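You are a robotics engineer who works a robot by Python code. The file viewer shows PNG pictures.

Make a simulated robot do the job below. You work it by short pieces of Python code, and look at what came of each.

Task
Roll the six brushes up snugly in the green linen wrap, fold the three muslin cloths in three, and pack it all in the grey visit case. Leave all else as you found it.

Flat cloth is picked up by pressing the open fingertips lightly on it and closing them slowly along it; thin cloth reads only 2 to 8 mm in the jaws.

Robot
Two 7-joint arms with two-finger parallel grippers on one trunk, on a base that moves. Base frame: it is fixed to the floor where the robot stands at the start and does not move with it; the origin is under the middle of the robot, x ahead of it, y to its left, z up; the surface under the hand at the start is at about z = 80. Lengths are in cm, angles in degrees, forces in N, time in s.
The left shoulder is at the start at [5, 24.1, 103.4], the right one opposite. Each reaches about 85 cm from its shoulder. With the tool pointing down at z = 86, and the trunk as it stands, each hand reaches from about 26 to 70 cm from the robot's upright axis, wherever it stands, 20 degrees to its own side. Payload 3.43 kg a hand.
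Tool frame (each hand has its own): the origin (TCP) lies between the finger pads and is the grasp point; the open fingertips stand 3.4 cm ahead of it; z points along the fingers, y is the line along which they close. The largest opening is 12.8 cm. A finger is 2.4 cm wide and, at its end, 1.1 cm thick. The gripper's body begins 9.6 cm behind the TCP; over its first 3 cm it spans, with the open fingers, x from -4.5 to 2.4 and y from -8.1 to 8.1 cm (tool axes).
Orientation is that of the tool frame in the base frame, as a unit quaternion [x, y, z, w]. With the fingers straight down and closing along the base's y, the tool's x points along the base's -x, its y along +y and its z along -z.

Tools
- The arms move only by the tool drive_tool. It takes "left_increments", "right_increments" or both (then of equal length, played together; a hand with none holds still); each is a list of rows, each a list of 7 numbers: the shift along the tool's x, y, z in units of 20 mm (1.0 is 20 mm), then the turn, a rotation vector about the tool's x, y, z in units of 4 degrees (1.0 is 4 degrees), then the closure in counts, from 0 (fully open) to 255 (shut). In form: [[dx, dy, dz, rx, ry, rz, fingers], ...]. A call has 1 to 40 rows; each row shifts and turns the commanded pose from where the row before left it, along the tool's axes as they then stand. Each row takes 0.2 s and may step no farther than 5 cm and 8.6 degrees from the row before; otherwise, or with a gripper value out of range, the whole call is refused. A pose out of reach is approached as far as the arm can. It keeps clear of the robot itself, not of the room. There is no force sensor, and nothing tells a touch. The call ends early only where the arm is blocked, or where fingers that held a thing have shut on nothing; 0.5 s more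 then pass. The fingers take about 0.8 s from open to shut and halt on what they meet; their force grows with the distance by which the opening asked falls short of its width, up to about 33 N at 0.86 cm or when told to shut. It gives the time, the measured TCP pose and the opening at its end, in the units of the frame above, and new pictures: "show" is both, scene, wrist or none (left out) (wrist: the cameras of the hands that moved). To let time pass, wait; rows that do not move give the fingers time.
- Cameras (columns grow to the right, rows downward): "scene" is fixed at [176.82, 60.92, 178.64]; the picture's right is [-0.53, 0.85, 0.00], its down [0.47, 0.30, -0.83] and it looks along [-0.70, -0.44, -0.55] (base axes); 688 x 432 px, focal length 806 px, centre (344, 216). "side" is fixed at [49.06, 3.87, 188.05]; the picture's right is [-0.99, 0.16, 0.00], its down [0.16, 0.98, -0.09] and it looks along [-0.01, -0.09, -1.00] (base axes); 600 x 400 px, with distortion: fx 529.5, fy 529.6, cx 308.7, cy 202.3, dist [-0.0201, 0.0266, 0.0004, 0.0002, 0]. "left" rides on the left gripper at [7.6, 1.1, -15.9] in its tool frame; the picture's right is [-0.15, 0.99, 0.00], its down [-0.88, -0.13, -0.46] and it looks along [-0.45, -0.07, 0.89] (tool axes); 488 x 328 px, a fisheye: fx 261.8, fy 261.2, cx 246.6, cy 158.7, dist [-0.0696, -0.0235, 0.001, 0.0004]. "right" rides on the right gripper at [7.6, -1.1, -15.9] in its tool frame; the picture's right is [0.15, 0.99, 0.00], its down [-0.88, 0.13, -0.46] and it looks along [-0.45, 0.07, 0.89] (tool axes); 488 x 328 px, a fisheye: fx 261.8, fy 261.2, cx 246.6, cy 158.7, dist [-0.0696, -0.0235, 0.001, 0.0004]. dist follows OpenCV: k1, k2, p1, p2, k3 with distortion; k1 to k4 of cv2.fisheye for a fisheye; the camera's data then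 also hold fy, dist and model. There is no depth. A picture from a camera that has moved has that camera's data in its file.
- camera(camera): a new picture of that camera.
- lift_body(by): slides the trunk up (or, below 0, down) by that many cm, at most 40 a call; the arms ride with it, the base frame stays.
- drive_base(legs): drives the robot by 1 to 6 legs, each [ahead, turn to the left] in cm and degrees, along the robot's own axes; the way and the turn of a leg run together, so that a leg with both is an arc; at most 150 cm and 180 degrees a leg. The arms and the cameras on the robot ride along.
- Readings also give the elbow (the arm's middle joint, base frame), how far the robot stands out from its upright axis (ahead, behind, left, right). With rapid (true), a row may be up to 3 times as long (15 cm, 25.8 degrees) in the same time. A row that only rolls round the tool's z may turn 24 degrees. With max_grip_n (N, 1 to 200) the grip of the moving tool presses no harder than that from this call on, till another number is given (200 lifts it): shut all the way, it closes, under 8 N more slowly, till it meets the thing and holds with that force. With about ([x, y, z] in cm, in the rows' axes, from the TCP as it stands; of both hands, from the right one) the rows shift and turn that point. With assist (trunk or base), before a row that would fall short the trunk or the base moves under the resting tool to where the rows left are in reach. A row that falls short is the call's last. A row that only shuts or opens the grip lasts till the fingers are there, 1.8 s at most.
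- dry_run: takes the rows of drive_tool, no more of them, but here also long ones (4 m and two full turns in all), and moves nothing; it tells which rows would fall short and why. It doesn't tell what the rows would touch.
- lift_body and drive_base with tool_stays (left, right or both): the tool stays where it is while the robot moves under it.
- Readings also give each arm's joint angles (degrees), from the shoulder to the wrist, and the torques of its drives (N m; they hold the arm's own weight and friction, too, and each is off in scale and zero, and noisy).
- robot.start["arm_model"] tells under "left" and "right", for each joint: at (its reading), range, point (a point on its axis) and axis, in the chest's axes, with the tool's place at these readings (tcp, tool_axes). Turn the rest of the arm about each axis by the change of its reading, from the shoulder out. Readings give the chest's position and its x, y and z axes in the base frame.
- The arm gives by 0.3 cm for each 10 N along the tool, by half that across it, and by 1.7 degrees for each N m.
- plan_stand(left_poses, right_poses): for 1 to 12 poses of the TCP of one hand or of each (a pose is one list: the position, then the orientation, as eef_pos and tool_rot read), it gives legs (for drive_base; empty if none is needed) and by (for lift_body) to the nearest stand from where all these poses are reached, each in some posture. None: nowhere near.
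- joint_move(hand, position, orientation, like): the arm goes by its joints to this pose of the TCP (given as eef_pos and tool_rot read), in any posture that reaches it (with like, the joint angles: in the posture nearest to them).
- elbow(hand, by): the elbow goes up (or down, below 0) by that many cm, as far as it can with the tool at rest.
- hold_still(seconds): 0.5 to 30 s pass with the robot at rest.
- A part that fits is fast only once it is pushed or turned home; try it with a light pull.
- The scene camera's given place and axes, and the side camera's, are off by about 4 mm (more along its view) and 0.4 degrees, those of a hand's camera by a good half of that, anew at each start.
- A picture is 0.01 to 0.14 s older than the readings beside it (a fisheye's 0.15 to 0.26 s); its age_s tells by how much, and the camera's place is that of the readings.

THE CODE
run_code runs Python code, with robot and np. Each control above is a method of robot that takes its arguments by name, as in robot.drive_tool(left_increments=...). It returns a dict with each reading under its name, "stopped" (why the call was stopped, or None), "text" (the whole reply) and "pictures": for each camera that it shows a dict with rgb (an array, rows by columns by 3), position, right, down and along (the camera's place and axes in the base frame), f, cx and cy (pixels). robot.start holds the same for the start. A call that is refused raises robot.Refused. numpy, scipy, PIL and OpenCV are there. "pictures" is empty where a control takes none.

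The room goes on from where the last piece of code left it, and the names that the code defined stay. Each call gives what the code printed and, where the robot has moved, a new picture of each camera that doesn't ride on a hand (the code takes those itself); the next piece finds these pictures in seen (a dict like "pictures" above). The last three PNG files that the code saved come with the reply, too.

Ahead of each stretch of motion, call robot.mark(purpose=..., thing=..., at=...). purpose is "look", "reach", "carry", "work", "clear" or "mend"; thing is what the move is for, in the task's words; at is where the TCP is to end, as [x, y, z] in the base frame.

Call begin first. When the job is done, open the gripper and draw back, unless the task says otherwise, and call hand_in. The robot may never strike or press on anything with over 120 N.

Request:
begin()

```text
The code runs in /workdir/runs/start0.
time_s: 0.0
left_eef_pos: [46.11, 16.71, 102.55]
left_tool_rot: [0.0, 1.0, 0.0, 0.0]
left_finger_gap: 12.81
left_joint angles: [130.7, 31.4, -107.5, 85.3, -56.5, 98.1, -129.0]
left_joint torques: [12.95, -0.34, 5.36, -3.06, 0.04, 0.08, -0.09]
left_elbow: [26.2, 38.6, 120.8]
right_eef_pos: [46.05, -28.4, 103.25]
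right_tool_rot: [-0.001, 1.0, -0.001, 0.0]
right_finger_gap: 12.81
right_joint angles: [140.8, 42.7, -122.4, 85.6, -55.6, 98.7, -145.2]
right_joint torques: [11.65, -3.68, 5.69, -3.89, 0.02, 0.1, -0.02]
right_elbow: [20.9, -43.9, 121.3]
trunk travel left (down, up): [-20.5, 19.6]
robot x, y, heading: [-0.2, -0.03, 0.1]
stands out: [51.0, 28.0, 46.0, 51.0]
chest position: [0.0, 0.0, 103.4]
chest axes: [[1.0, 0.0, 0.0], [0.0, 1.0, 0.0], [0.0, 0.0, 1.0]]
at 0 s; pictures: scene, side
```

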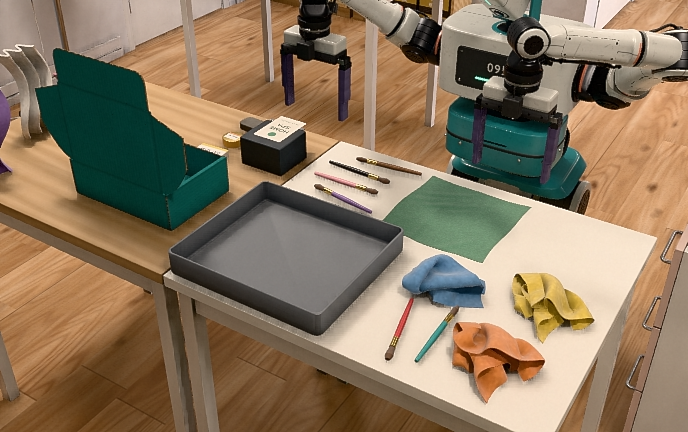

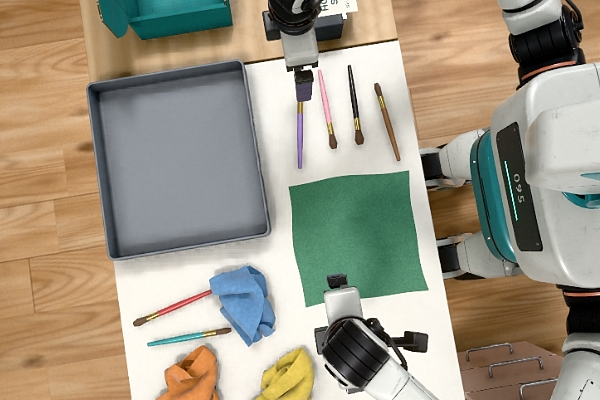

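```python
import cv2, json
from PIL import Image
print(robot.start.keys())
for k,v in robot.start.items():
    if k not in('pictures','text'): print(k, v)
for n,p in robot.start['pictures'].items():
    print(n,{k:(v if k!='rgb' else v.shape) for k,v in p.items()})
P={}
for c in ['scene','side','left','right']:
    r=robot.camera(camera=c)
    P[c]=r['pictures'][c]
    print(c,{k:(v if k!='rgb' else v.shape) for k,v in P[c].items()})
def save(name,img,s=2):
    im=Image.fromarray(img); im=im.resize((int(im.width*s),int(im.height*s)),Image.LANCZOS); im.save(name)
save('a.png',P['scene']['rgb'],2.2)
save('b.png',P['side']['rgb'],2.5)
save('c.png',np.vstack([P['left']['rgb'],P['right']['rgb']]),2)
```

```text
dict_keys(['stopped', 'text', 'time_s', 'left_eef_pos', 'left_tool_rot', 'left_finger_gap', 'left_joint angles', 'left_joint torques', 'left_elbow', 'right_eef_pos', 'right_tool_rot', 'right_finger_gap', 'right_joint angles', 'right_joint torques', 'right_elbow', 'trunk travel left (down, up)', 'robot x, y, heading', 'stands out', 'chest position', 'chest axes', 'pictures', 'arm_model'])
stopped None
time_s 0.0
left_eef_pos [46.11, 16.71, 102.55]
left_tool_rot [0.0, 1.0, 0.0, 0.0]
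left_finger_gap 12.81
left_joint angles [130.7, 31.4, -107.5, 85.3, -56.5, 98.1, -129.0]
left_joint torques [12.95, -0.34, 5.36, -3.06, 0.04, 0.08, -0.09]
left_elbow [26.2, 38.6, 120.8]
right_eef_pos [46.05, -28.4, 103.25]
right_tool_rot [-0.001, 1.0, -0.001, 0.0]
right_finger_gap 12.81
right_joint angles [140.8, 42.7, -122.4, 85.6, -55.6, 98.7, -145.2]
right_joint torques [11.65, -3.68, 5.69, -3.89, 0.02, 0.1, -0.02]
right_elbow [20.9, -43.9, 121.3]
trunk travel left (down, up) [-20.5, 19.6]
robot x, y, heading [-0.2, -0.03, 0.1]
stands out [51.0, 28.0, 46.0, 51.0]
chest position [0.0, 0.0, 103.4]
chest axes [[1.0, 0.0, 0.0], [0.0, 1.0, 0.0], [0.0, 0.0, 1.0]]
arm_model {'left': {'at': [130.66, 31.38, -107.48, 85.35, -56.47, 98.08, -128.97], 'range': [[-66.0, 170.0], [-23.0, 147.0], [-147.0, 147.0], [2.0, 144.0], [-164.0, 164.0], [-115.0, 115.0], [-172.0, 172.0]], 'point': [[5.0, 17.68, 0.0], [5.0, 24.12, 0.0], [11.02, 28.96, 5.17], [26.22, 38.63, 17.44], [33.4, 32.41, 19.88], [46.11, 16.72, 22.75], [46.11, 16.72, 17.25]], 'axis': [[0.0, -1.0, 0.0], [-0.6516, 0.0, 0.7586], [-0.6476, -0.5207, -0.5563], [0.5029, 0.2564, -0.8255], [-0.6231, 0.7694, -0.1406], [0.7771, 0.6294, -0.0002], [0.0001, 0.0002, 1.0]], 'slides': [False, False, False, False, False, False, False], 'tcp': [46.11, 16.71, -0.85], 'tool_axes': [[-1.0, -0.0006, 0.0001], [-0.0006, 1.0, -0.0002], [-0.0001, -0.0002, -1.0]]}, 'right': {'at': [140.8, 42.71, -122.38, 85.6, -55.6, 98.65, -145.16], 'range': [[-66.0, 170.0], [-23.0, 147.0], [-147.0, 147.0], [2.0, 144.0], [-164.0, 164.0], [-115.0, 115.0], [-172.0, 172.0]], 'point': [[5.0, -17.67, 0.0], [5.0, -24.11, 0.0], [9.32, -30.42, 5.3], [20.95, -43.9, 17.86], [29.54, -39.91, 20.41], [46.07, -28.35, 23.45], [46.07, -28.36, 17.95]], 'axis': [[0.0, -1.0, 0.0], [0.775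, 0.0, -0.632], [0.4643, -0.6783, 0.5694], [-0.4248, 0.3935, 0.8153], [0.8104, 0.5666, 0.1488], [-0.5728, 0.8197, -0.0012], [-0.0007, -0.0019, -1.0]], 'slides': [False, False, False, False, False, False, False], 'tcp': [46.05, -28.4, -0.15], 'tool_axes': [[-1.0, -0.0019, 0.0007], [-0.0019, 1.0, -0.0019], [-0.0007, -0.0019, -1.0]]}}
scene {'position': array([176.82,  60.92, 178.64]), 'right': array([-0.5334,  0.8458,  0.    ]), 'down': array([ 0.4687,  0.2956, -0.8324]), 'along': array([-0.7041, -0.4441, -0.5541]), 'f': 806.1, 'cx': 344.0, 'cy': 216.0, 'age_s': 0.053, 'rgb': (432, 688, 3)}
right {'position': array([ 38.36, -29.55, 119.25]), 'right': array([-0.1479,  0.989 , -0.0015]), 'down': array([0.8801, 0.1323, 0.456 ]), 'along': array([ 0.4512,  0.0661, -0.89  ]), 'f': 261.8, 'cx': 246.6, 'cy': 158.7, 'fy': 261.2, 'dist': array([-0.0696, -0.0235,  0.001 ,  0.0004]), 'model': 'fisheye', 'age_s': 0.202, 'rgb': (328, 488, 3)}
left {'position': array([ 38.53,  17.91, 118.51]), 'right': array([1.463e-01, 9.892e-01, 3.000e-04]), 'down': array([ 0.8801, -0.1303,  0.4566]), 'along': array([ 0.4517, -0.0665, -0.8897]), 'f': 261.8, 'cx': 246.6, 'cy': 158.7, 'fy': 261.2, 'dist': array([-0.0696, -0.0235,  0.001 ,  0.0004]), 'model': 'fisheye', 'age_s': 0.187, 'rgb': (328, 488, 3)}
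side {'position': array([ 49.06,   3.87, 188.05]), 'right': array([-0.9865,  0.1636,  0.    ]), 'down': array([ 0.1629,  0.9826, -0.0893]), 'along': array([-0.0146, -0.0881, -0.996 ]), 'f': 529.5, 'cx': 308.7, 'cy': 202.3, 'fy': 529.6, 'dist': array([-0.0201,  0.0266,  0.0004,  0.0002,  0.    ]), 'model': 'radial', 'age_s': 0.055, 'rgb': (400, 600, 3)}
scene {'position': array([176.82,  60.92, 178.64]), 'right': array([-0.5334,  0.8458,  0.    ]), 'down': array([ 0.4687,  0.2956, -0.8324]), 'along': array([-0.7041, -0.4441, -0.5541]), 'f': 806.1, 'cx': 344.0, 'cy': 216.0, 'age_s': 0.053, 'rgb': (432, 688, 3)}
side {'position': array([ 49.06,   3.87, 188.05]), 'right': array([-0.9865,  0.1636,  0.    ]), 'down': array([ 0.1629,  0.9826, -0.0893]), 'along': array([-0.0146, -0.0881, -0.996 ]), 'f': 529.5, 'cx': 308.7, 'cy': 202.3, 'fy': 529.6, 'dist': array([-0.0201,  0.0266,  0.0004,  0.0002,  0.    ]), 'model': 'radial', 'age_s': 0.055, 'rgb': (400, 600, 3)}
left {'position': array([ 38.53,  17.91, 118.51]), 'right': array([1.463e-01, 9.892e-01, 3.000e-04]), 'down': array([ 0.8801, -0.1303,  0.4566]), 'along': array([ 0.4517, -0.0665, -0.8897]), 'f': 261.8, 'cx': 246.6, 'cy': 158.7, 'fy': 261.2, 'dist': array([-0.0696, -0.0235,  0.001 ,  0.0004]), 'model': 'fisheye', 'age_s': 0.187, 'rgb': (328, 488, 3)}
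right {'position': array([ 38.36, -29.55, 119.25]), 'right': array([-0.1479,  0.989 , -0.0015]), 'down': array([0.8801, 0.1323, 0.456 ]), 'along': array([ 0.4512,  0.0661, -0.89  ]), 'f': 261.8, 'cx': 246.6, 'cy': 158.7, 'fy': 261.2, 'dist': array([-0.0696, -0.0235,  0.001 ,  0.0004]), 'model': 'fisheye', 'age_s': 0.202, 'rgb': (328, 488, 3)}
at 0 s; pictures: a.png, b.png, c.png
```

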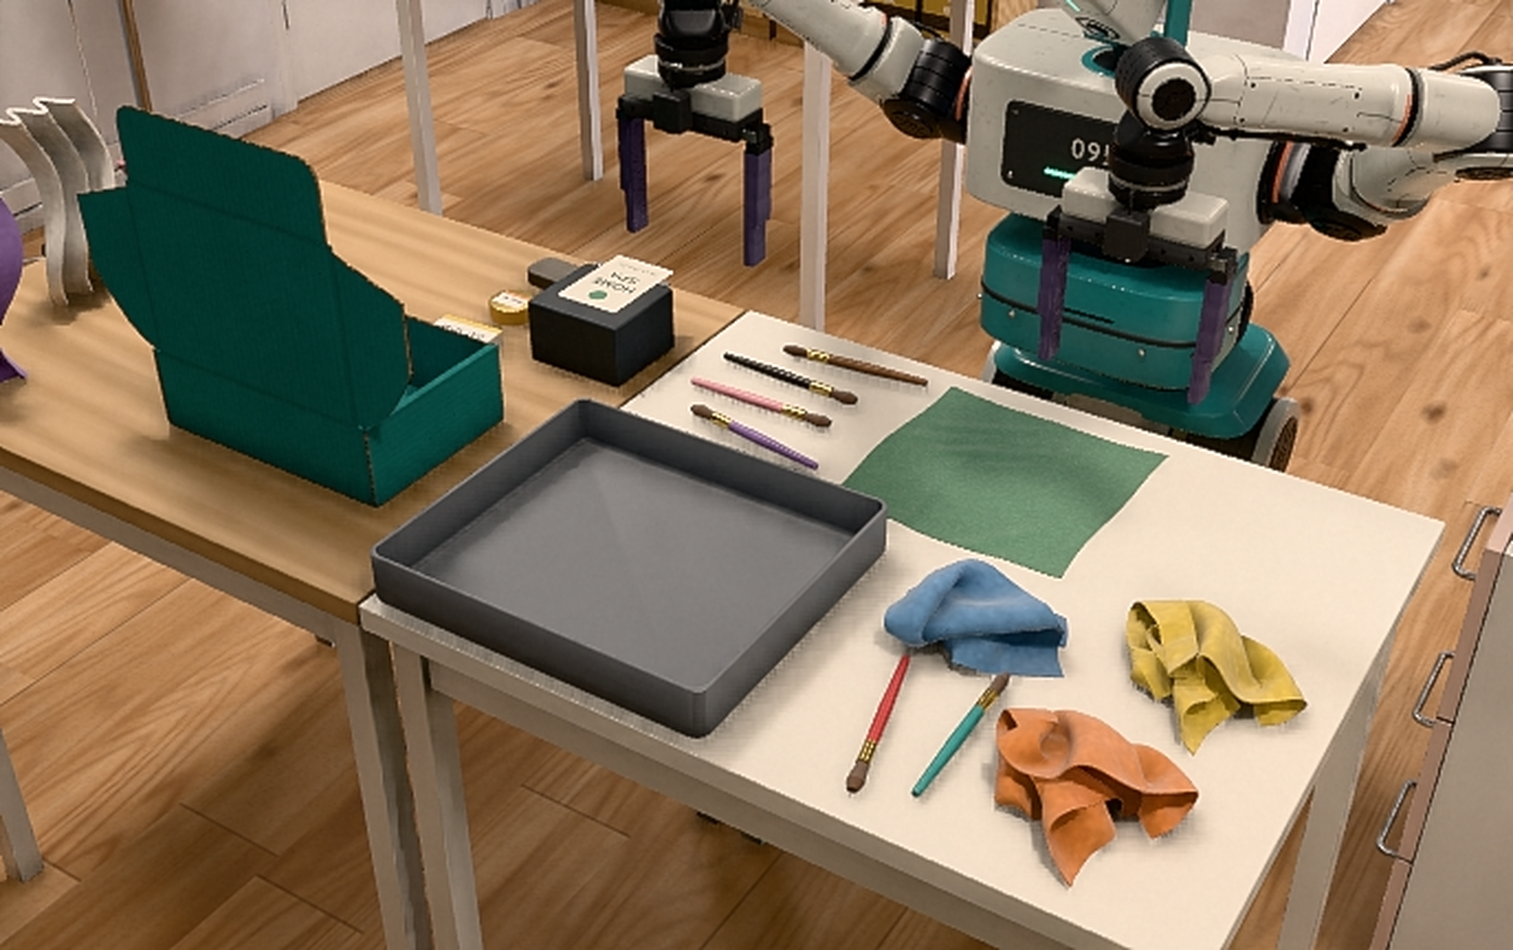

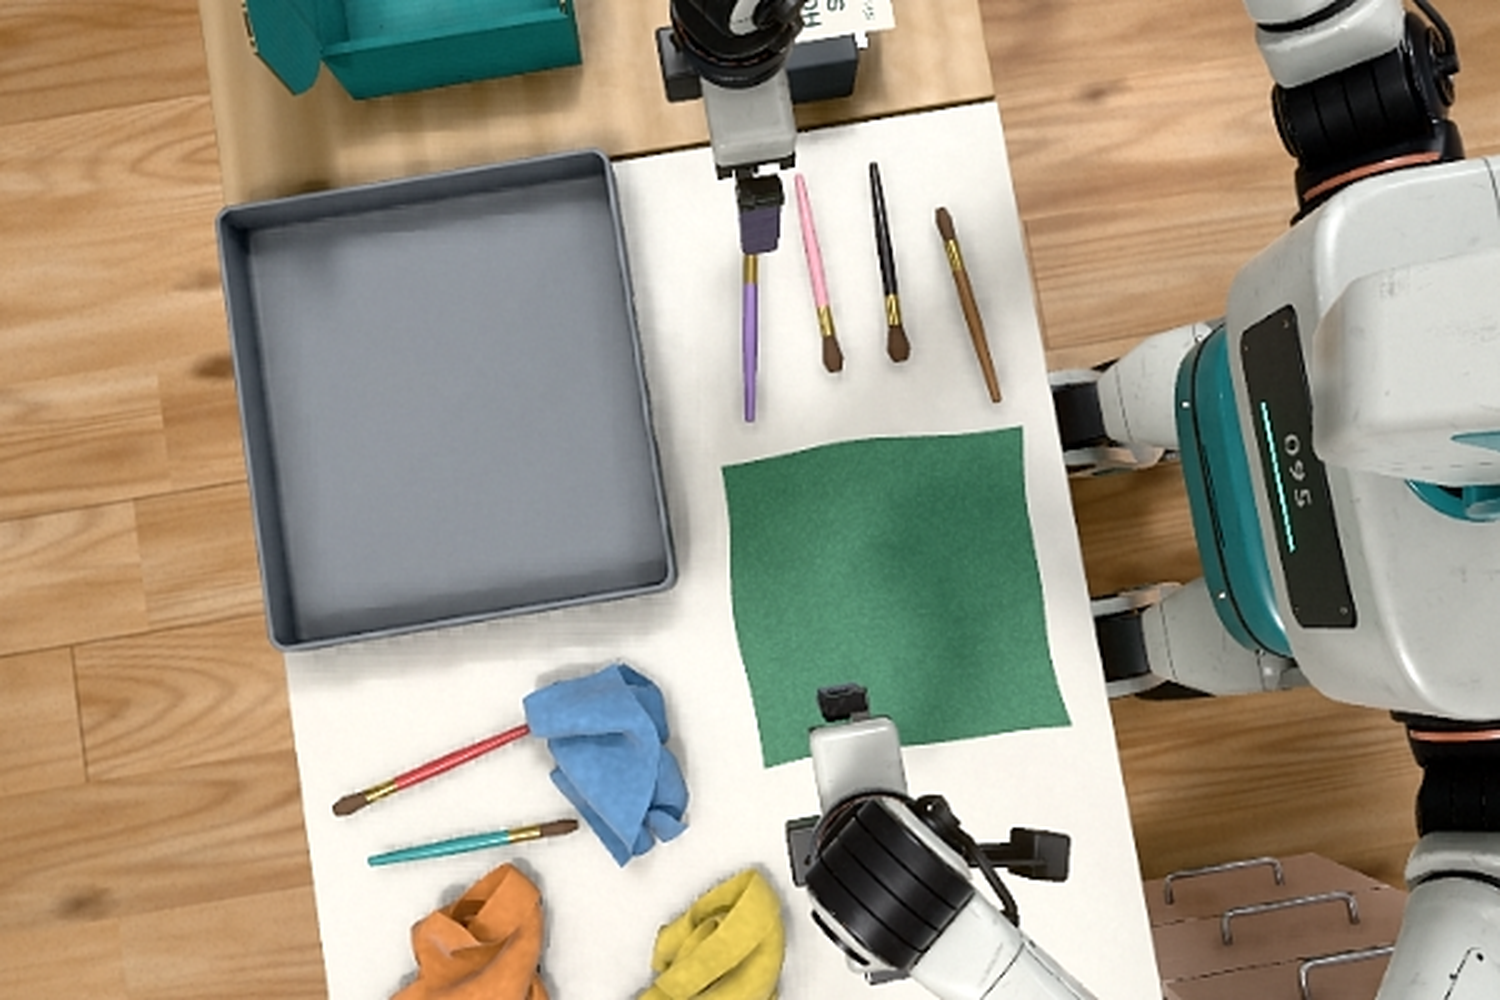

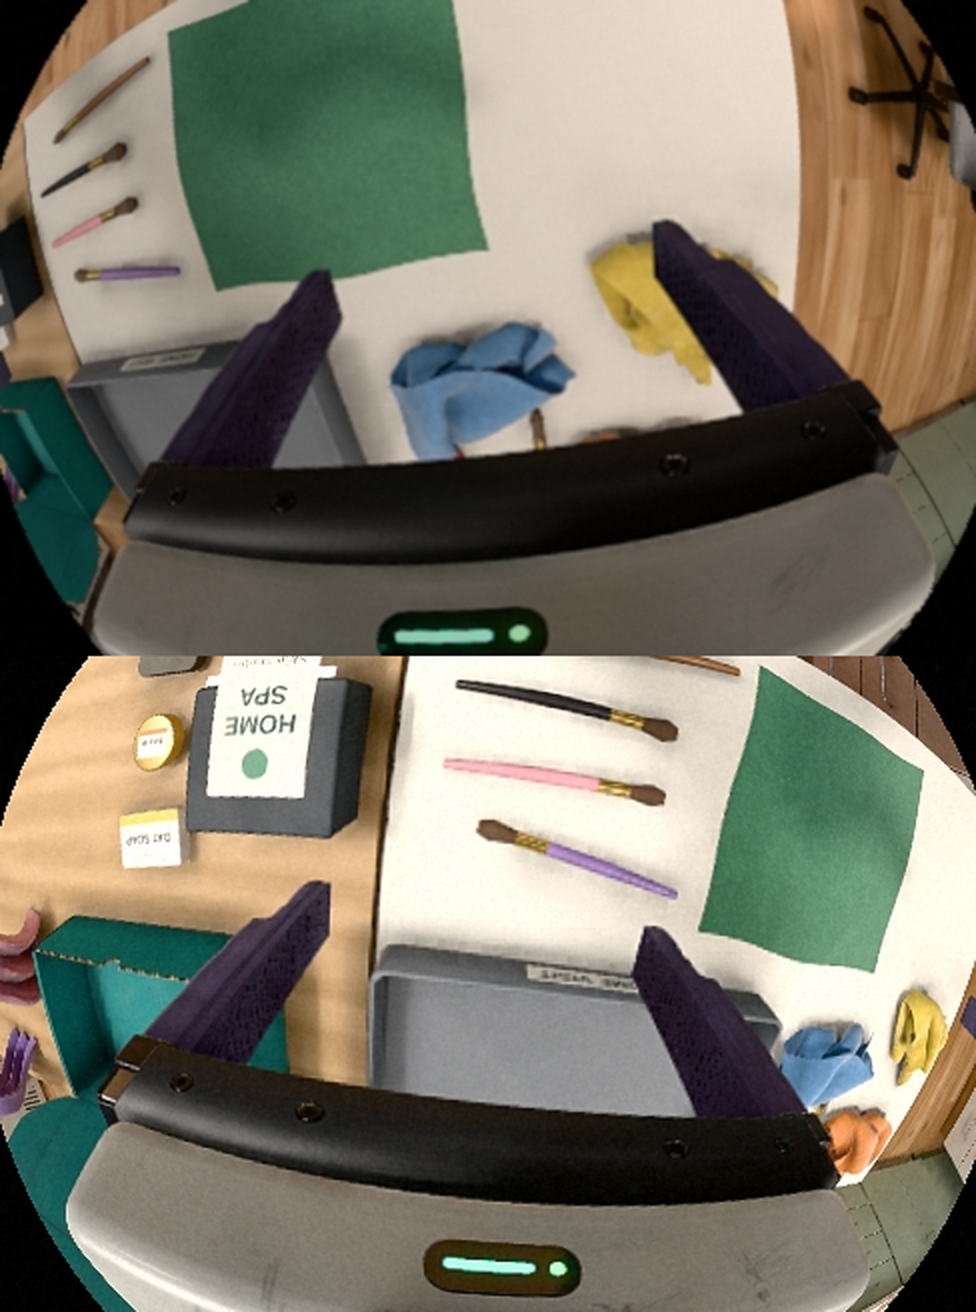

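```python
from scipy.spatial.transform import Rotation as Rot, Slerp
def camR(p):
    M=np.array([p['right'],p['down'],p['along']],float)
    u,s,vt=np.linalg.svd(M); return u@vt
def proj(p,X):
    X=np.asarray(X,float); sh=X.shape[:-1]; X=X.reshape(-1,3)
    c=(X-np.asarray(p['position']))@camR(p).T
    fx=p['f']; fy=p.get('fy',fx)
    m=p.get('model')
    if m=='fisheye':
        r=np.hypot(c[:,0],c[:,1]); th=np.arctan2(r,c[:,2]); k=p['dist']
        td=th*(1+k[0]*th**2+k[1]*th**4+k[2]*th**6+k[3]*th**8)
        s=td/np.maximum(r,1e-9); x=c[:,0]*s; y=c[:,1]*s
        x[th>1.35]=1e3
    else:
        x=c[:,0]/c[:,2]; y=c[:,1]/c[:,2]
        if m is not None:
            k1,k2,p1,p2,k3=p['dist']; r2=x*x+y*y; g=1+k1*r2+k2*r2**2+k3*r2**3
            x,y=x*g+2*p1*x*y+p2*(r2+2*x*x), y*g+p1*(r2+2*y*y)+2*p2*x*y
    return np.stack([fx*x+p['cx'],fy*y+p['cy']],-1).reshape(*sh,2)
def ray(p,uv):
    uv=np.asarray(uv,float).reshape(-1,1,2)
    K=np.array([[p['f'],0,p['cx']],[0,p.get('fy',p['f']),p['cy']],[0,0,1]])
    m=p.get('model')
    if m=='fisheye': n=cv2.fisheye.undistortPoints(uv,K,np.array(p['dist'],float))
    elif m is not None: n=cv2.undistortPoints(uv,K,np.array(p['dist'],float))
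    else: n=cv2.undistortPoints(uv,K,None)
    n=n.reshape(-1,2); d=np.c_[n,np.ones(len(n))]@camR(p)
    return d/np.linalg.norm(d,axis=1,keepdims=True)
def onz(p,uv,z=80):
    d=ray(p,uv); o=np.asarray(p['position']); t=(z-o[2])/d[:,2]
    return (o+d*t[:,None]).squeeze()
def tri(obs):
    A=np.zeros((3,3)); b=np.zeros(3); L=[]
    for p,uv in obs:
        d=ray(p,uv)[0]; o=np.asarray(p['position']); M=np.eye(3)-np.outer(d,d); A+=M; b+=M@o; L.append((M,o))
    X=np.linalg.solve(A,b); return X,[round(float(np.linalg.norm(M@(X-o))),2) for M,o in L]
def ortho(p,xr=(20,90),yr=(-45,60),z=80,s=12,grid=5):
    # picture: up = +x, left = +y  (as the robot sees)
    xs=xr[1]-(np.arange(int((xr[1]-xr[0])*s))+.5)/s; ys=yr[1]-(np.arange(int((yr[1]-yr[0])*s))+.5)/s
    XX,YY=np.meshgrid(xs,ys,indexing='ij')
    uv=proj(p,np.stack([XX,YY,np.full_like(XX,z)],-1)).astype(np.float32)
    im=cv2.remap(np.ascontiguousarray(p['rgb']),uv[...,0],uv[...,1],cv2.INTER_CUBIC)
    if grid:
        ov=im.copy()
        for x in np.arange(np.ceil(xr[0]/grid)*grid,xr[1],grid):
            r=int((xr[1]-x)*s); cv2.line(ov,(0,r),(im.shape[1],r),(255,0,255),1)
        for y in np.arange(np.ceil(yr[0]/grid)*grid,yr[1],grid):
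            c=int((yr[1]-y)*s); cv2.line(ov,(c,0),(c,im.shape[0]),(255,0,255),1)
        im=cv2.addWeighted(ov,.25,im,.75,0)
        for x in np.arange(np.ceil(xr[0]/grid)*grid,xr[1],grid):
            r=int((xr[1]-x)*s); cv2.putText(im,'%g'%x,(2,r-2),0,.45,(255,0,0),1,cv2.LINE_AA)
        for y in np.arange(np.ceil(yr[0]/grid)*grid,yr[1],grid):
            c=int((yr[1]-y)*s); cv2.putText(im,'%g'%y,(c+2,12),0,.45,(255,0,0),1,cv2.LINE_AA)
    return im
def sv(n,im): Image.fromarray(im).save(n)
P0=dict(P)
sv('a.png',ortho(P['scene'])); sv('b.png',ortho(P['side'])); sv('c.png',np.vstack([ortho(P['left'],xr=(20,70)),ortho(P['right'],xr=(20,70))]))
# table height from wrap corners
cs={'A':[(P['scene'],(950/2.2,387/2.2)),(P['side'],(1022/2.5,427/2.5)),(P['right'],(762/2,(667-656)/2))],
'B':[(P['scene'],(1168/2.2,456/2.2)),(P['side'],(1071/2.5,724/2.5)),(P['right'],(923/2,(771-656)/2))],
'C':[(P['scene'],(1061/2.2,577/2.2)),(P['side'],(765/2.5,767/2.5)),(P['right'],(874/2,(971-656)/2)),(P['left'],(487/2,249/2))],
'D':[(P['side'],(722/2.5,466/2.5)),(P['right'],(699/2,(931-656)/2)),(P['left'],(216/2,290/2))]}
for k,o in cs.items(): print(k,tri([(p,np.array(u)-.5) for p,u in o]))
```

```text
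A (array([26.54389179, -9.1112249 , 80.57595475]), [0.25, 0.42, 0.28])
B (array([26.79322321, 15.46515638, 80.18592007]), [0.29, 0.21, 0.47])
C (array([51.62132566, 14.95127191, 80.30414797]), [0.33, 0.08, 0.41, 0.5])
D (array([51.33130353, -9.71970072, 80.00157682]), [0.27, 0.15, 0.16])
at 0 s; pictures: a.png, b.png, c.png
```

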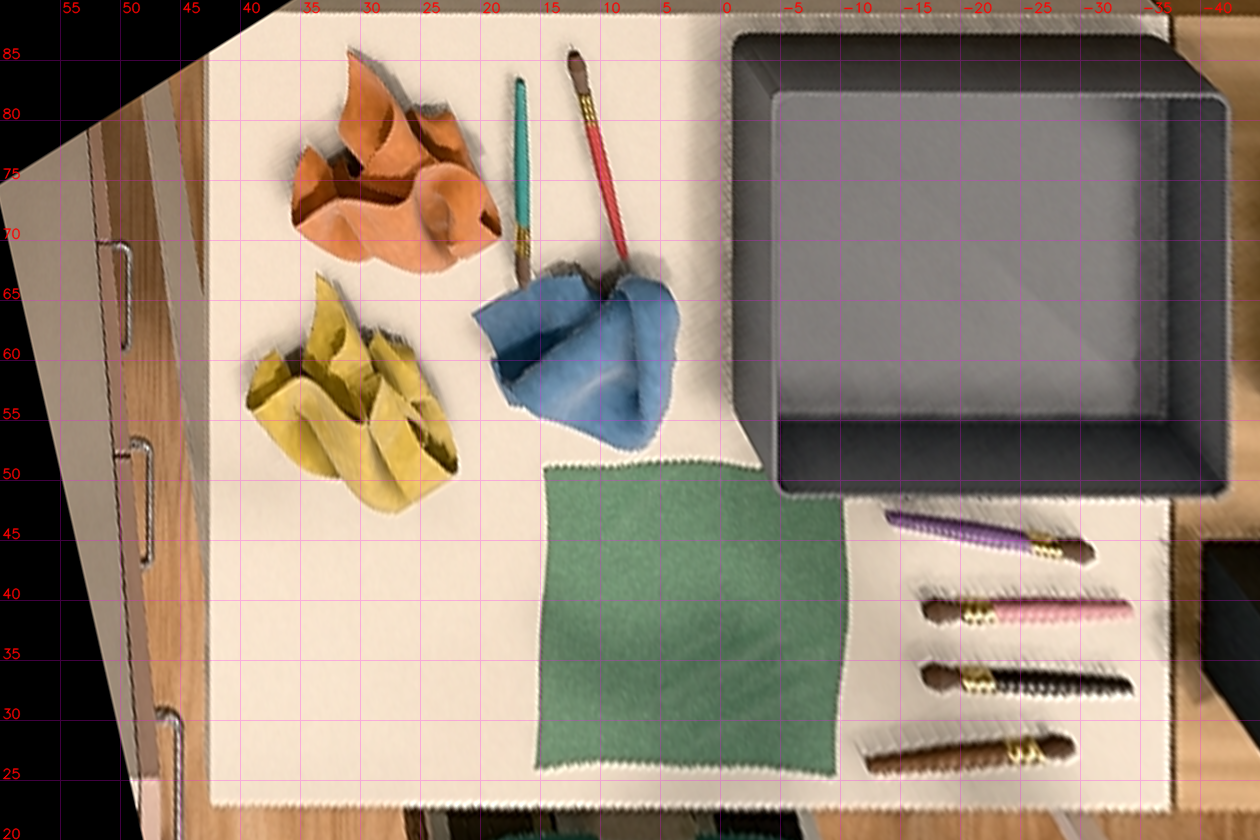

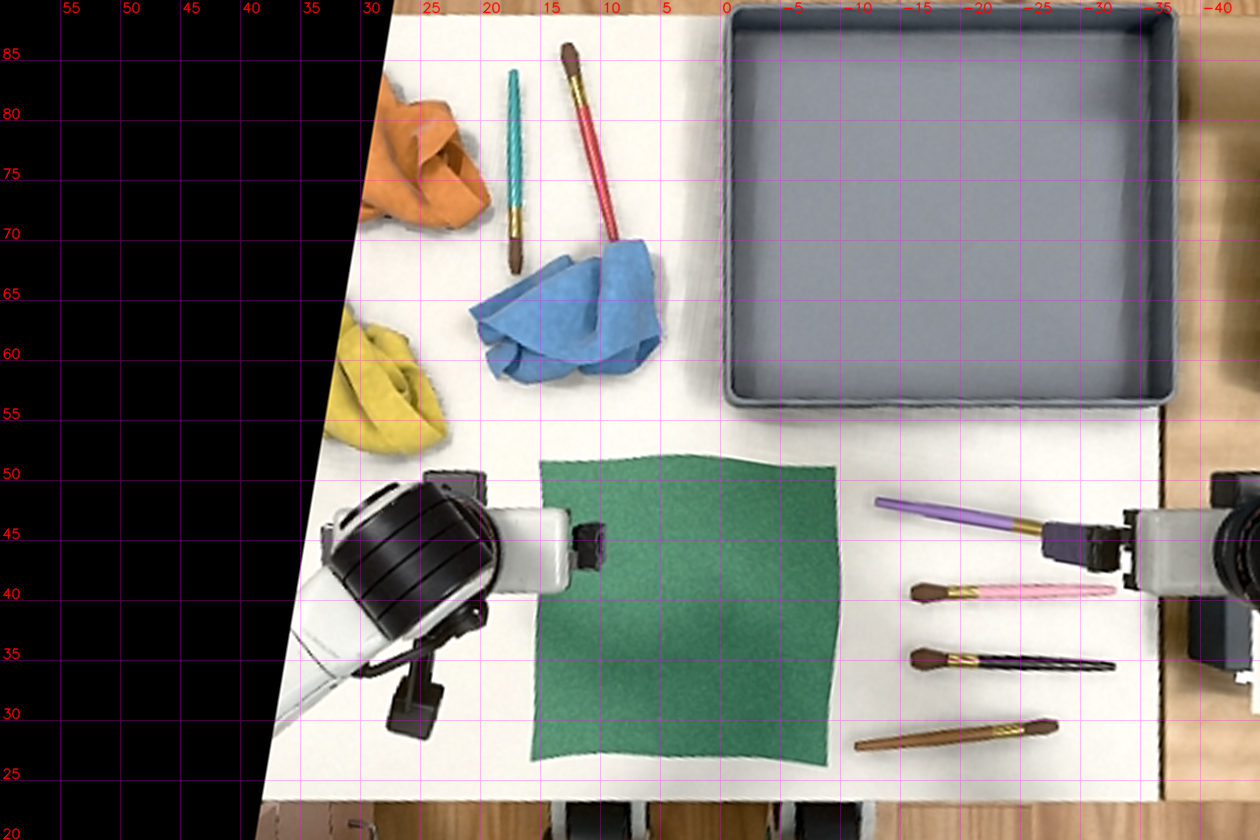

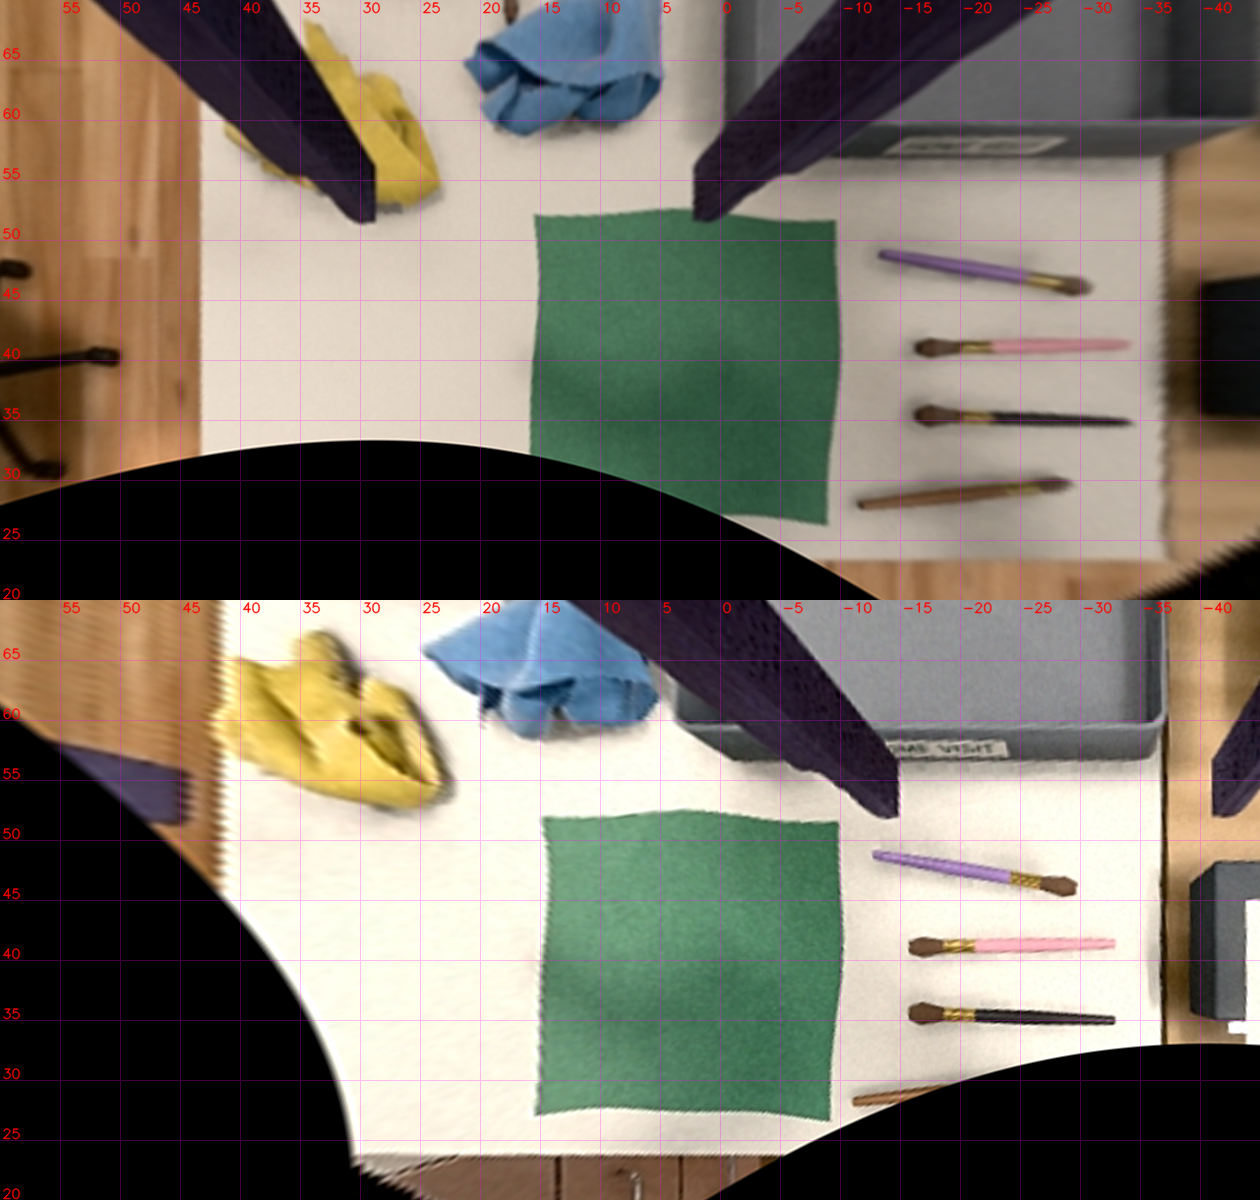

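```python
import time
def crop(p,box,s):
    x0,y0,x1,y1=box
    return cv2.resize(p['rgb'][y0:y1,x0:x1],None,fx=s,fy=s,interpolation=cv2.INTER_CUBIC)
def avgcam(c,n=4):
    L=[robot.camera(camera=c)['pictures'][c] for i in range(n)]
    p=dict(L[-1]); p['rgb']=np.mean([q['rgb'].astype(float) for q in L],0).round().astype(np.uint8); return p
t=time.time()
for c in P: P[c]=avgcam(c)
print(time.time()-t)
P0=dict(P)
sv('a.png',crop(P['scene'],(375,240,610,410),6))
sv('b.png',ortho(P['right'],xr=(24,52),yr=(-37,-7),z=80.5,s=36))
sv('c.png',crop(P['side'],(120,250,330,400),6))
# robot front
print(tri([(P['scene'],(1085/2.2,150/2.2)),(P['side'],(1292/2.5,450/2.5))]))
for z in (70,80,90,100,110): print(z,onz(P['side'],(1180/2.5,440/2.5),z),onz(P['side'],(1250/2.5,470/2.5),z))
```

```text
5.940967559814453
(array([ 14.87633435,  -1.46106625, 105.45672268]), [0.11, 0.11])
70 [10.07639484 -6.42641495 70.        ] [ 4.36869996 -2.72649797 70.        ]
80 [13.37869091 -5.55420699 80.        ] [ 8.15449412 -2.1677095  80.        ]
90 [16.68098699 -4.68199903 90.        ] [11.94028828 -1.60892102 90.        ]
100 [ 19.98328306  -3.80979107 100.        ] [ 15.72608243  -1.05013254 100.        ]
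110 [ 23.28557914  -2.93758312 110.        ] [ 19.51187659  -0.49134407 110.        ]
at 0 s; pictures: a.png, b.png, c.png
```

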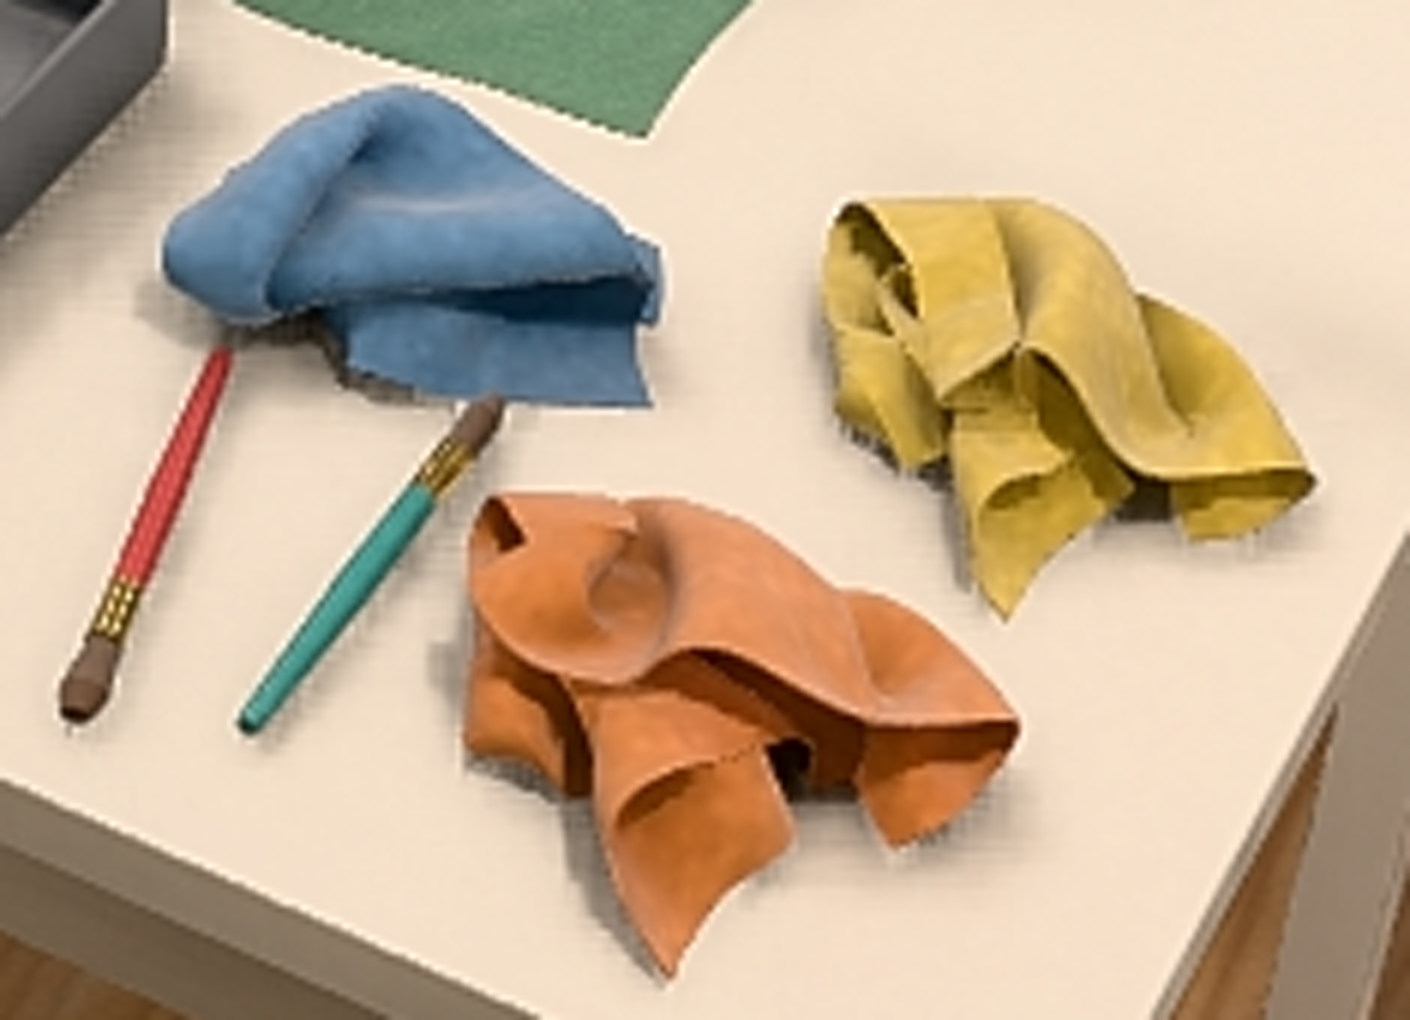

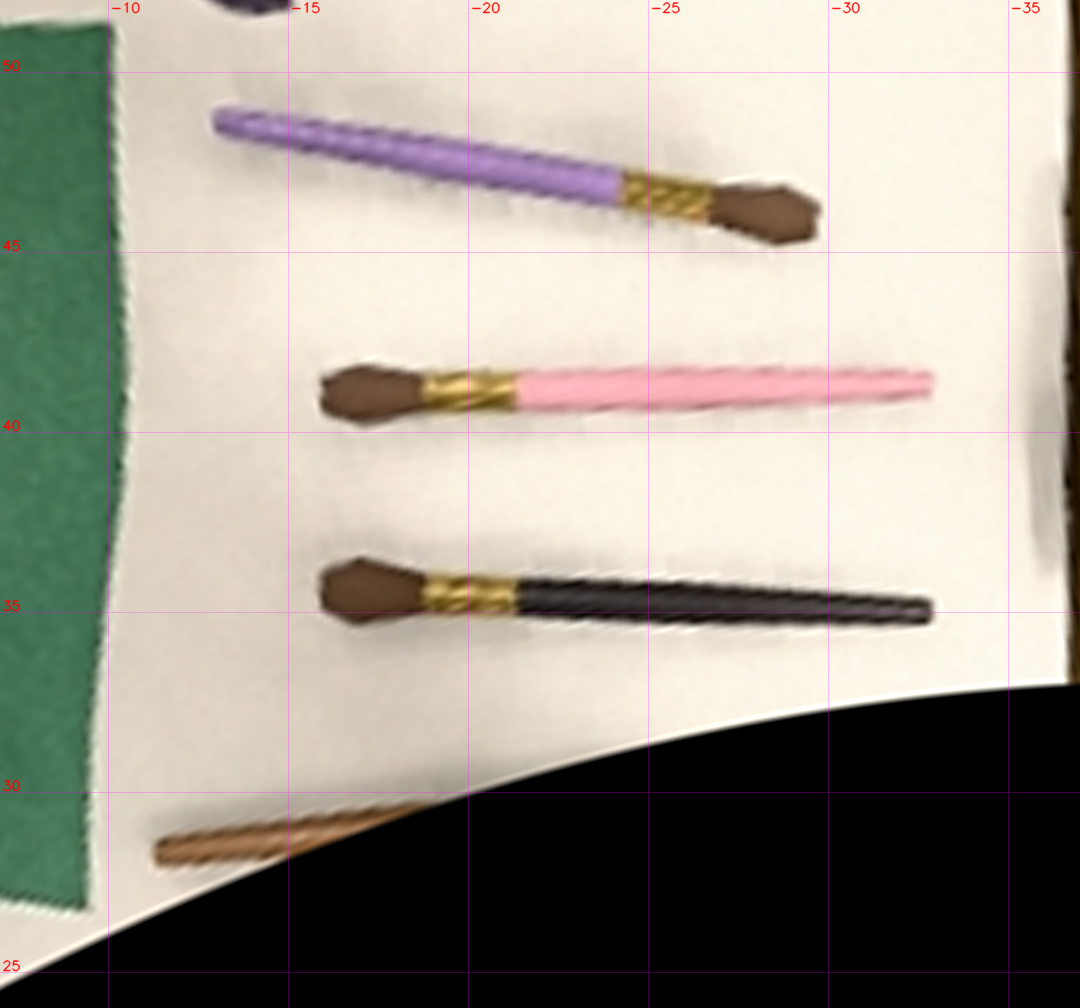

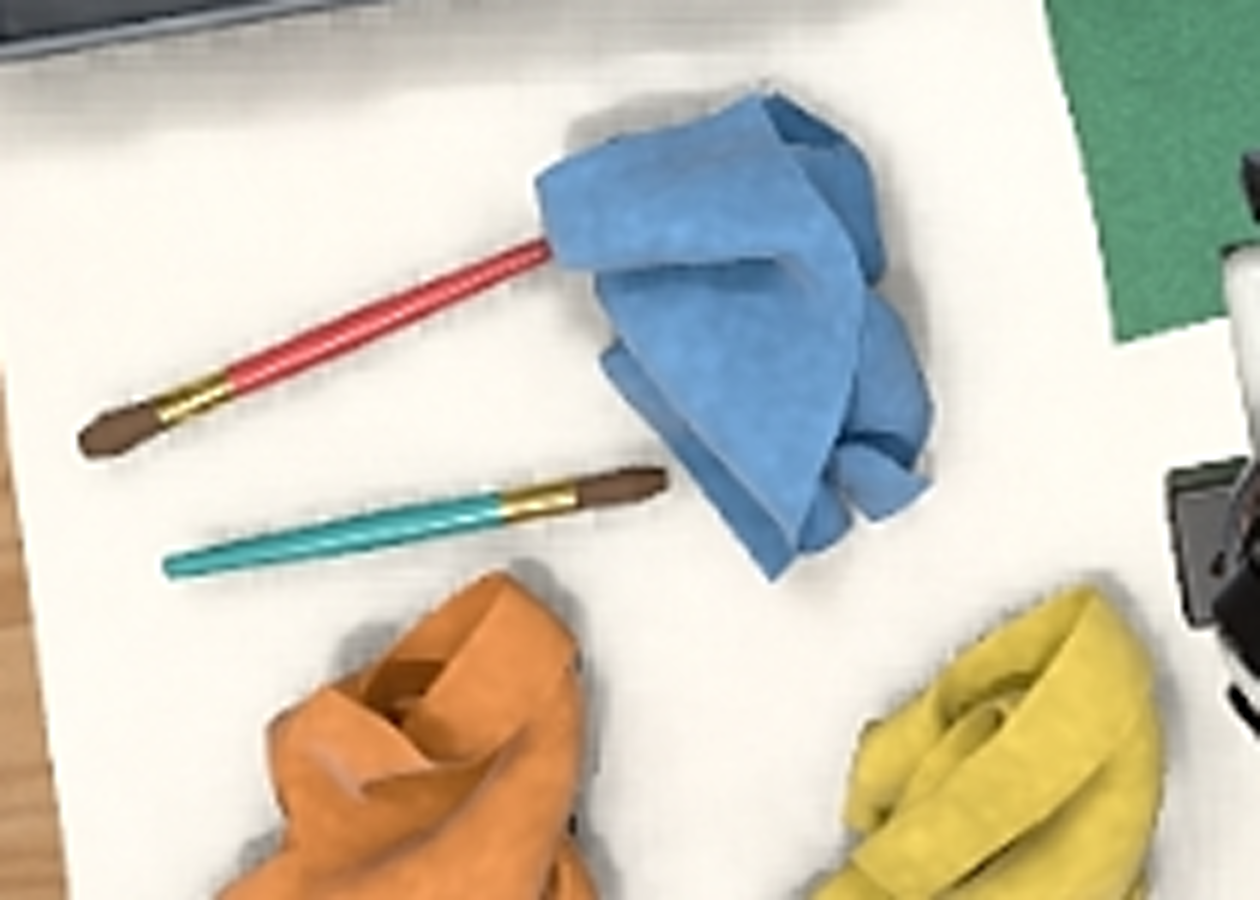

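```python
AM=robot.start['arm_model']
ST=robot.start
def fk(h,q,chest=(0,0,103.4)):
    m=AM[h]; R=np.eye(3); t=np.zeros(3); pts=[]
    for i in range(7):
        a=np.array(m['axis'][i]); a=a/np.linalg.norm(a); p=np.array(m['point'][i])
        pts.append(R@p+t+chest)
        Ri=Rot.from_rotvec(a*np.radians(q[i]-m['at'][i])).as_matrix()
        t=R@(p-Ri@p)+t; R=R@Ri
    return R@np.array(m['tcp'])+t+chest, R@np.array(m['tool_axes']).T, np.array(pts)
def Rz(a): return Rot.from_euler('z',a,degrees=True).as_matrix()
def Ry(a): return Rot.from_euler('y',a,degrees=True).as_matrix()
def Rx(a): return Rot.from_euler('x',a,degrees=True).as_matrix()
def down(az):
    "fingers down, camera side (tool x) toward azimuth az"
    return Rz(az)@np.diag([1.,-1,-1])
def tip2tcp(tip,R): return np.asarray(tip,float)-3.4*R[:,2]
def cnt(g): return float(np.clip(255*(1-g/12.81),0,255))
CMD={}
def meas(h,r=None):
    r=r or ST
    return np.array(r[h+'_eef_pos'],float),Rot.from_quat(r[h+'_tool_rot']).as_matrix()
def sync(hs=('left','right')):
    for h in hs:
        p,R=meas(h); g=CMD[h][2] if h in CMD else 12.81
        CMD[h]=(p,R,g)
sync()
def ang(A,B): return np.degrees(np.linalg.norm(Rot.from_matrix(A.T@B).as_rotvec()))
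def path(start,wps,v=3.5,w=7.5,blend=2,n=None,ease=True):
    """start/wps: (tcp,R,gap[,slow]); returns poses per row, corners rounded"""
    W=[tuple(start[:3])]; T=[0.]
    for k in wps:
        p=np.asarray(k[0],float) if k[0] is not None else W[-1][0]; R=k[1] if k[1] is not None else W[-1][1]; g=k[2] if len(k)>2 and k[2] is not None else W[-1][2]
        vv=k[3] if len(k)>3 else v
        T.append(T[-1]+max(np.linalg.norm(p-W[-1][0])/vv,ang(W[-1][1],R)/w,.5)); W.append((p,R,g))
    T=np.array(T); dt=.05; ts=np.arange(0,T[-1]+dt,dt).clip(0,T[-1])
    Pp=np.array([np.interp(ts,T,[x[0][i] for x in W]) for i in range(3)]).T
    Q=Slerp(T,Rot.from_matrix([x[1] for x in W]))(ts).as_quat()
    for i in range(1,len(Q)):
        if Q[i]@Q[i-1]<0: Q[i]*=-1
    G=np.interp(ts,T,[x[2] for x in W])
    A=np.c_[Pp,Q,G]
    m=max(1,int(blend/dt))
    A=np.vstack([np.repeat(A[:1],m-1,0),A,np.repeat(A[-1:],m-1,0)])
    A=np.array([np.convolve(A[:,i],np.ones(m)/m,'valid') for i in range(8)]).T
    N=n or int(np.ceil((len(A)-1)*dt))
    idx=np.linspace(0,len(A)-1,N+1)[1:]
    B=np.array([np.interp(idx,np.arange(len(A)),A[:,i]) for i in range(8)]).T
    return [(b[:3],Rot.from_quat(b[3:7]).as_matrix(),b[7]) for b in B]
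def rows(start,poses):
    p,R=start[0],start[1]; out=[]
    for q,S,g in poses:
        out.append([float(x) for x in list(R.T@(q-p)/2)+list(np.degrees(Rot.from_matrix(R.T@S).as_rotvec())/4)+[round(cnt(g))]]); p,R=q,S
    return out
def pad(L,R):
    if L and R:
        n=max(len(L),len(R)); L=L+[L[-1]]*(n-len(L)); R=R+[R[-1]]*(n-len(R))
    return L,R
def status(r=None):
    r=r or ST
    for h in('left','right'):
        p,R=meas(h,r)
        print(h[0].upper(),'pos',p,'err',np.round(p-CMD[h][0],2),'rot err %.1f'%ang(R,CMD[h][1]),'gap',r[h+'_finger_gap'],'q',r[h+'_joint angles'],'elb',r[h+'_elbow'])
    print('t',r['time_s'],'stopped',r['stopped'],'chest',r['chest position'])
LOG=[]
def play(L=None,R=None,quiet=False,**kw):
    global ST
    L,R=pad(L,R); n=len(L or R); t0=time.time()
    for s in range(0,n,40):
        a={}
        if L: a['left_increments']=rows(CMD['left'],L[s:s+40])
        if R: a['right_increments']=rows(CMD['right'],R[s:s+40])
        r=robot.drive_tool(**a,**kw); ST=r; LOG.append(r['text'])
        if L: CMD['left']=L[s:s+40][-1]
        if R: CMD['right']=R[s:s+40][-1]
        if r['stopped']:
            print('STOPPED',r['text']); break
    if not quiet: status(); print('wall %.0f s, rows %d'%(time.time()-t0,n))
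    return r
def dry(L=None,R=None):
    L,R=pad(L,R); n=len(L or R); k=int(np.ceil(n/40)); a={}
    sel=lambda X:X[::-1][::k][::-1]
    if L: a['left_increments']=rows(CMD['left'],sel(L))
    if R: a['right_increments']=rows(CMD['right'],sel(R))
    r=robot.dry_run(**a); print(n,'rows;',r['text']); return r
def mark(purpose,thing,at): robot.mark(purpose=purpose,thing=thing,at=[round(float(x),1) for x in at])
print(np.round(down(180),2), np.round(meas('left')[1],2))
R1=Ry(-35)@down(0); print(R1[:,2])
L=path(CMD['left'],[((55,17,100),down(270),4),(tip2tcp((72,17,90),R1),R1,3),(tip2tcp((76,17,80.2),R1),R1,3)])
r=dry(L); print(r.keys())
R1=Ry(-35)@down(180)
L=path(CMD['left'],[(tip2tcp((72,17,90),R1),R1,3),(tip2tcp((76,17,80.2),R1),R1,3)])
r=dry(L)
Rr=path(CMD['right'],[((28.5,-20,90),down(90),3),((28.5,-20,83.6),down(90),3),((28.5,-20,90),down(90),3),((35,3,90),down(90),3),((35,3,84),down(90),3)])
r=dry(None,Rr)
```

```text
[[-1.  0.  0.]
 [ 0.  1.  0.]
 [ 0.  0. -1.]] [[-1.  0.  0.]
 [ 0.  1.  0.]
 [ 0.  0. -1.]]
[ 0.57357644  0.         -0.81915204]
30 rows; every row is in reach
dict_keys(['stopped', 'text', 'every row is in reach', 'pictures'])
13 rows; every row is in reach
27 rows; every row is in reach
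at 0 s; pictures: scene, side
```

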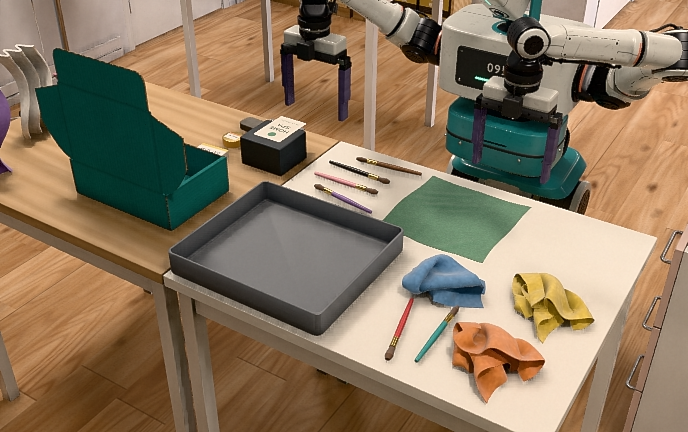

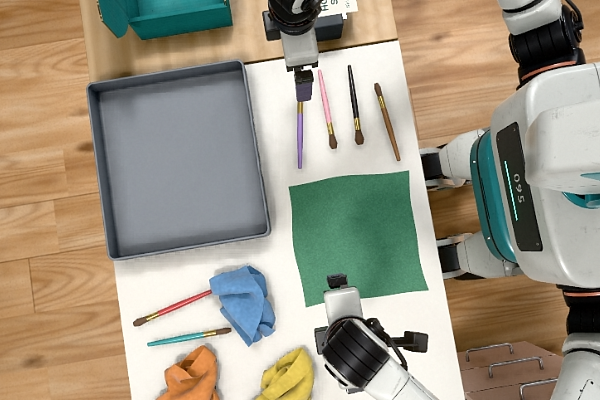

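```python
def RL(phi,tilt=25): return Ry(phi)@Rx(-tilt)@down(270)   # left hand, camera inward, wrist leaning out to +y; phi>0: wrist toward +x
def RR(phi,tilt=25): return Ry(phi)@Rx(tilt)@down(90)
print(RL(0)[:,2],RL(30)[:,2],RR(0)[:,2])
def dry2(L=None,R=None):
    a={}
    if L: a['left_increments']=rows(CMD['left'],L)
    if R: a['right_increments']=rows(CMD['right'],R)
    return robot.dry_run(**a)['text']
for x in (36,40,44,48):
  for tilt in (25,):
    for ph in (-50,-35,35,50):
        L=[(tip2tcp((x,8,90),RL(0,tilt)),RL(0,tilt),4),(tip2tcp((x,8,82),RL(ph,tilt)),RL(ph,tilt),4)]
        Rr=[(tip2tcp((x,-2,90),RR(0,tilt)),RR(0,tilt),4),(tip2tcp((x,-2,82),RR(-ph,tilt)),RR(-ph,tilt),4)]
        print(x,tilt,ph,dry2(L,Rr)[:400])
```

```text
[ 0.         -0.42261826 -0.90630779] [-0.45315389 -0.42261826 -0.78488557] [ 0.          0.42261826 -0.90630779]
36 25 -50 left hand would fall short: row 2 (row 2: joint 4 at its end (1 is at the shoulder); short by 5.1 cm and 27.0 degrees; the last pose is in reach with the trunk moved by 15.0 cm; with assist the robot looks for a place from which the rows are in reach)
36 25 -35 left hand would fall short: row 2 (row 2: joint 4 at its end (1 is at the shoulder); short by 3.2 cm and 13.0 degrees; the last pose is in reach with the trunk moved by 15.0 cm; with assist the robot looks for a place from which the rows are in reach)
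36 25 35 right hand would fall short: row 2 (row 2: joint 4 at its end (1 is at the shoulder); short by 1.9 cm and 8.0 degrees; the last pose is in reach with the trunk moved by 10.0 cm; with assist the robot looks for a place from which the rows are in reach)
36 25 50 right hand would fall short: row 2 (row 2: joint 4 at its end (1 is at the shoulder); short by 4.2 cm and 22.0 degrees; the last pose is in reach with the trunk moved by 15.0 cm; with assist the robot looks for a place from which the rows are in reach)
40 25 -50 left hand would fall short: row 2 (row 2: joint 4 at its end (1 is at the shoulder); short by 3.3 cm and 17.0 degrees; the last pose is in reach with the trunk moved by 10.0 cm; with assist the robot looks for a place from which the rows are in reach)
40 25 -35 left hand would fall short: row 2 (row 2: joint 4 at its end (1 is at the shoulder); short by 0.8 cm and 3.0 degrees; the last pose is in reach with the trunk moved by -10.0 cm; with assist the robot looks for a place from which the rows are in reach)
40 25 35 every row is in reach
40 25 50 right hand would fall short: row 2 (row 2: joint 4 at its end (1 is at the shoulder); short by 2.1 cm and 11.0 degrees; the last pose is in reach with the trunk moved by 10.0 cm; with assist the robot looks for a place from which the rows are in reach)
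44 25 -50 left hand would fall short: row 2 (row 2: joint 4 at its end (1 is at the shoulder); short by 1.1 cm and 6.0 degrees; the last pose is in reach with the trunk moved by 5.0 cm; with assist the robot looks for a place from which the rows are in reach)
44 25 -35 every row is in reach
44 25 35 every row is in reach
44 25 50 every row is in reach
48 25 -50 right hand would fall short: row 2 (row 2: joint 6 at its end (1 is at the shoulder); short by 1.0 cm and 5.0 degrees; no clear posture reaches the last pose from here; it does with the base 10.0 cm ahead and 0.0 to the left; it does with the tool turned by [19.0, 0.0, -23.0] degrees about the base axes; with assist the robot looks for a place from which the rows are in reach)
48 25 -35 every row is in reach
48 25 35 every row is in reach
48 25 50 left hand would fall short: row 2 (row 2: joint 6 at its end (1 is at the shoulder); short by 0.8 cm and 4.0 degrees; no clear posture reaches the last pose from here; it does with the base 10.0 cm ahead and 0.0 to the left; it does with the tool turned by [10.0, -27.0, 8.0] degrees about the base axes; with assist the robot looks for a place from which the rows are in reach)
at 0 s; pictures: scene, side
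```

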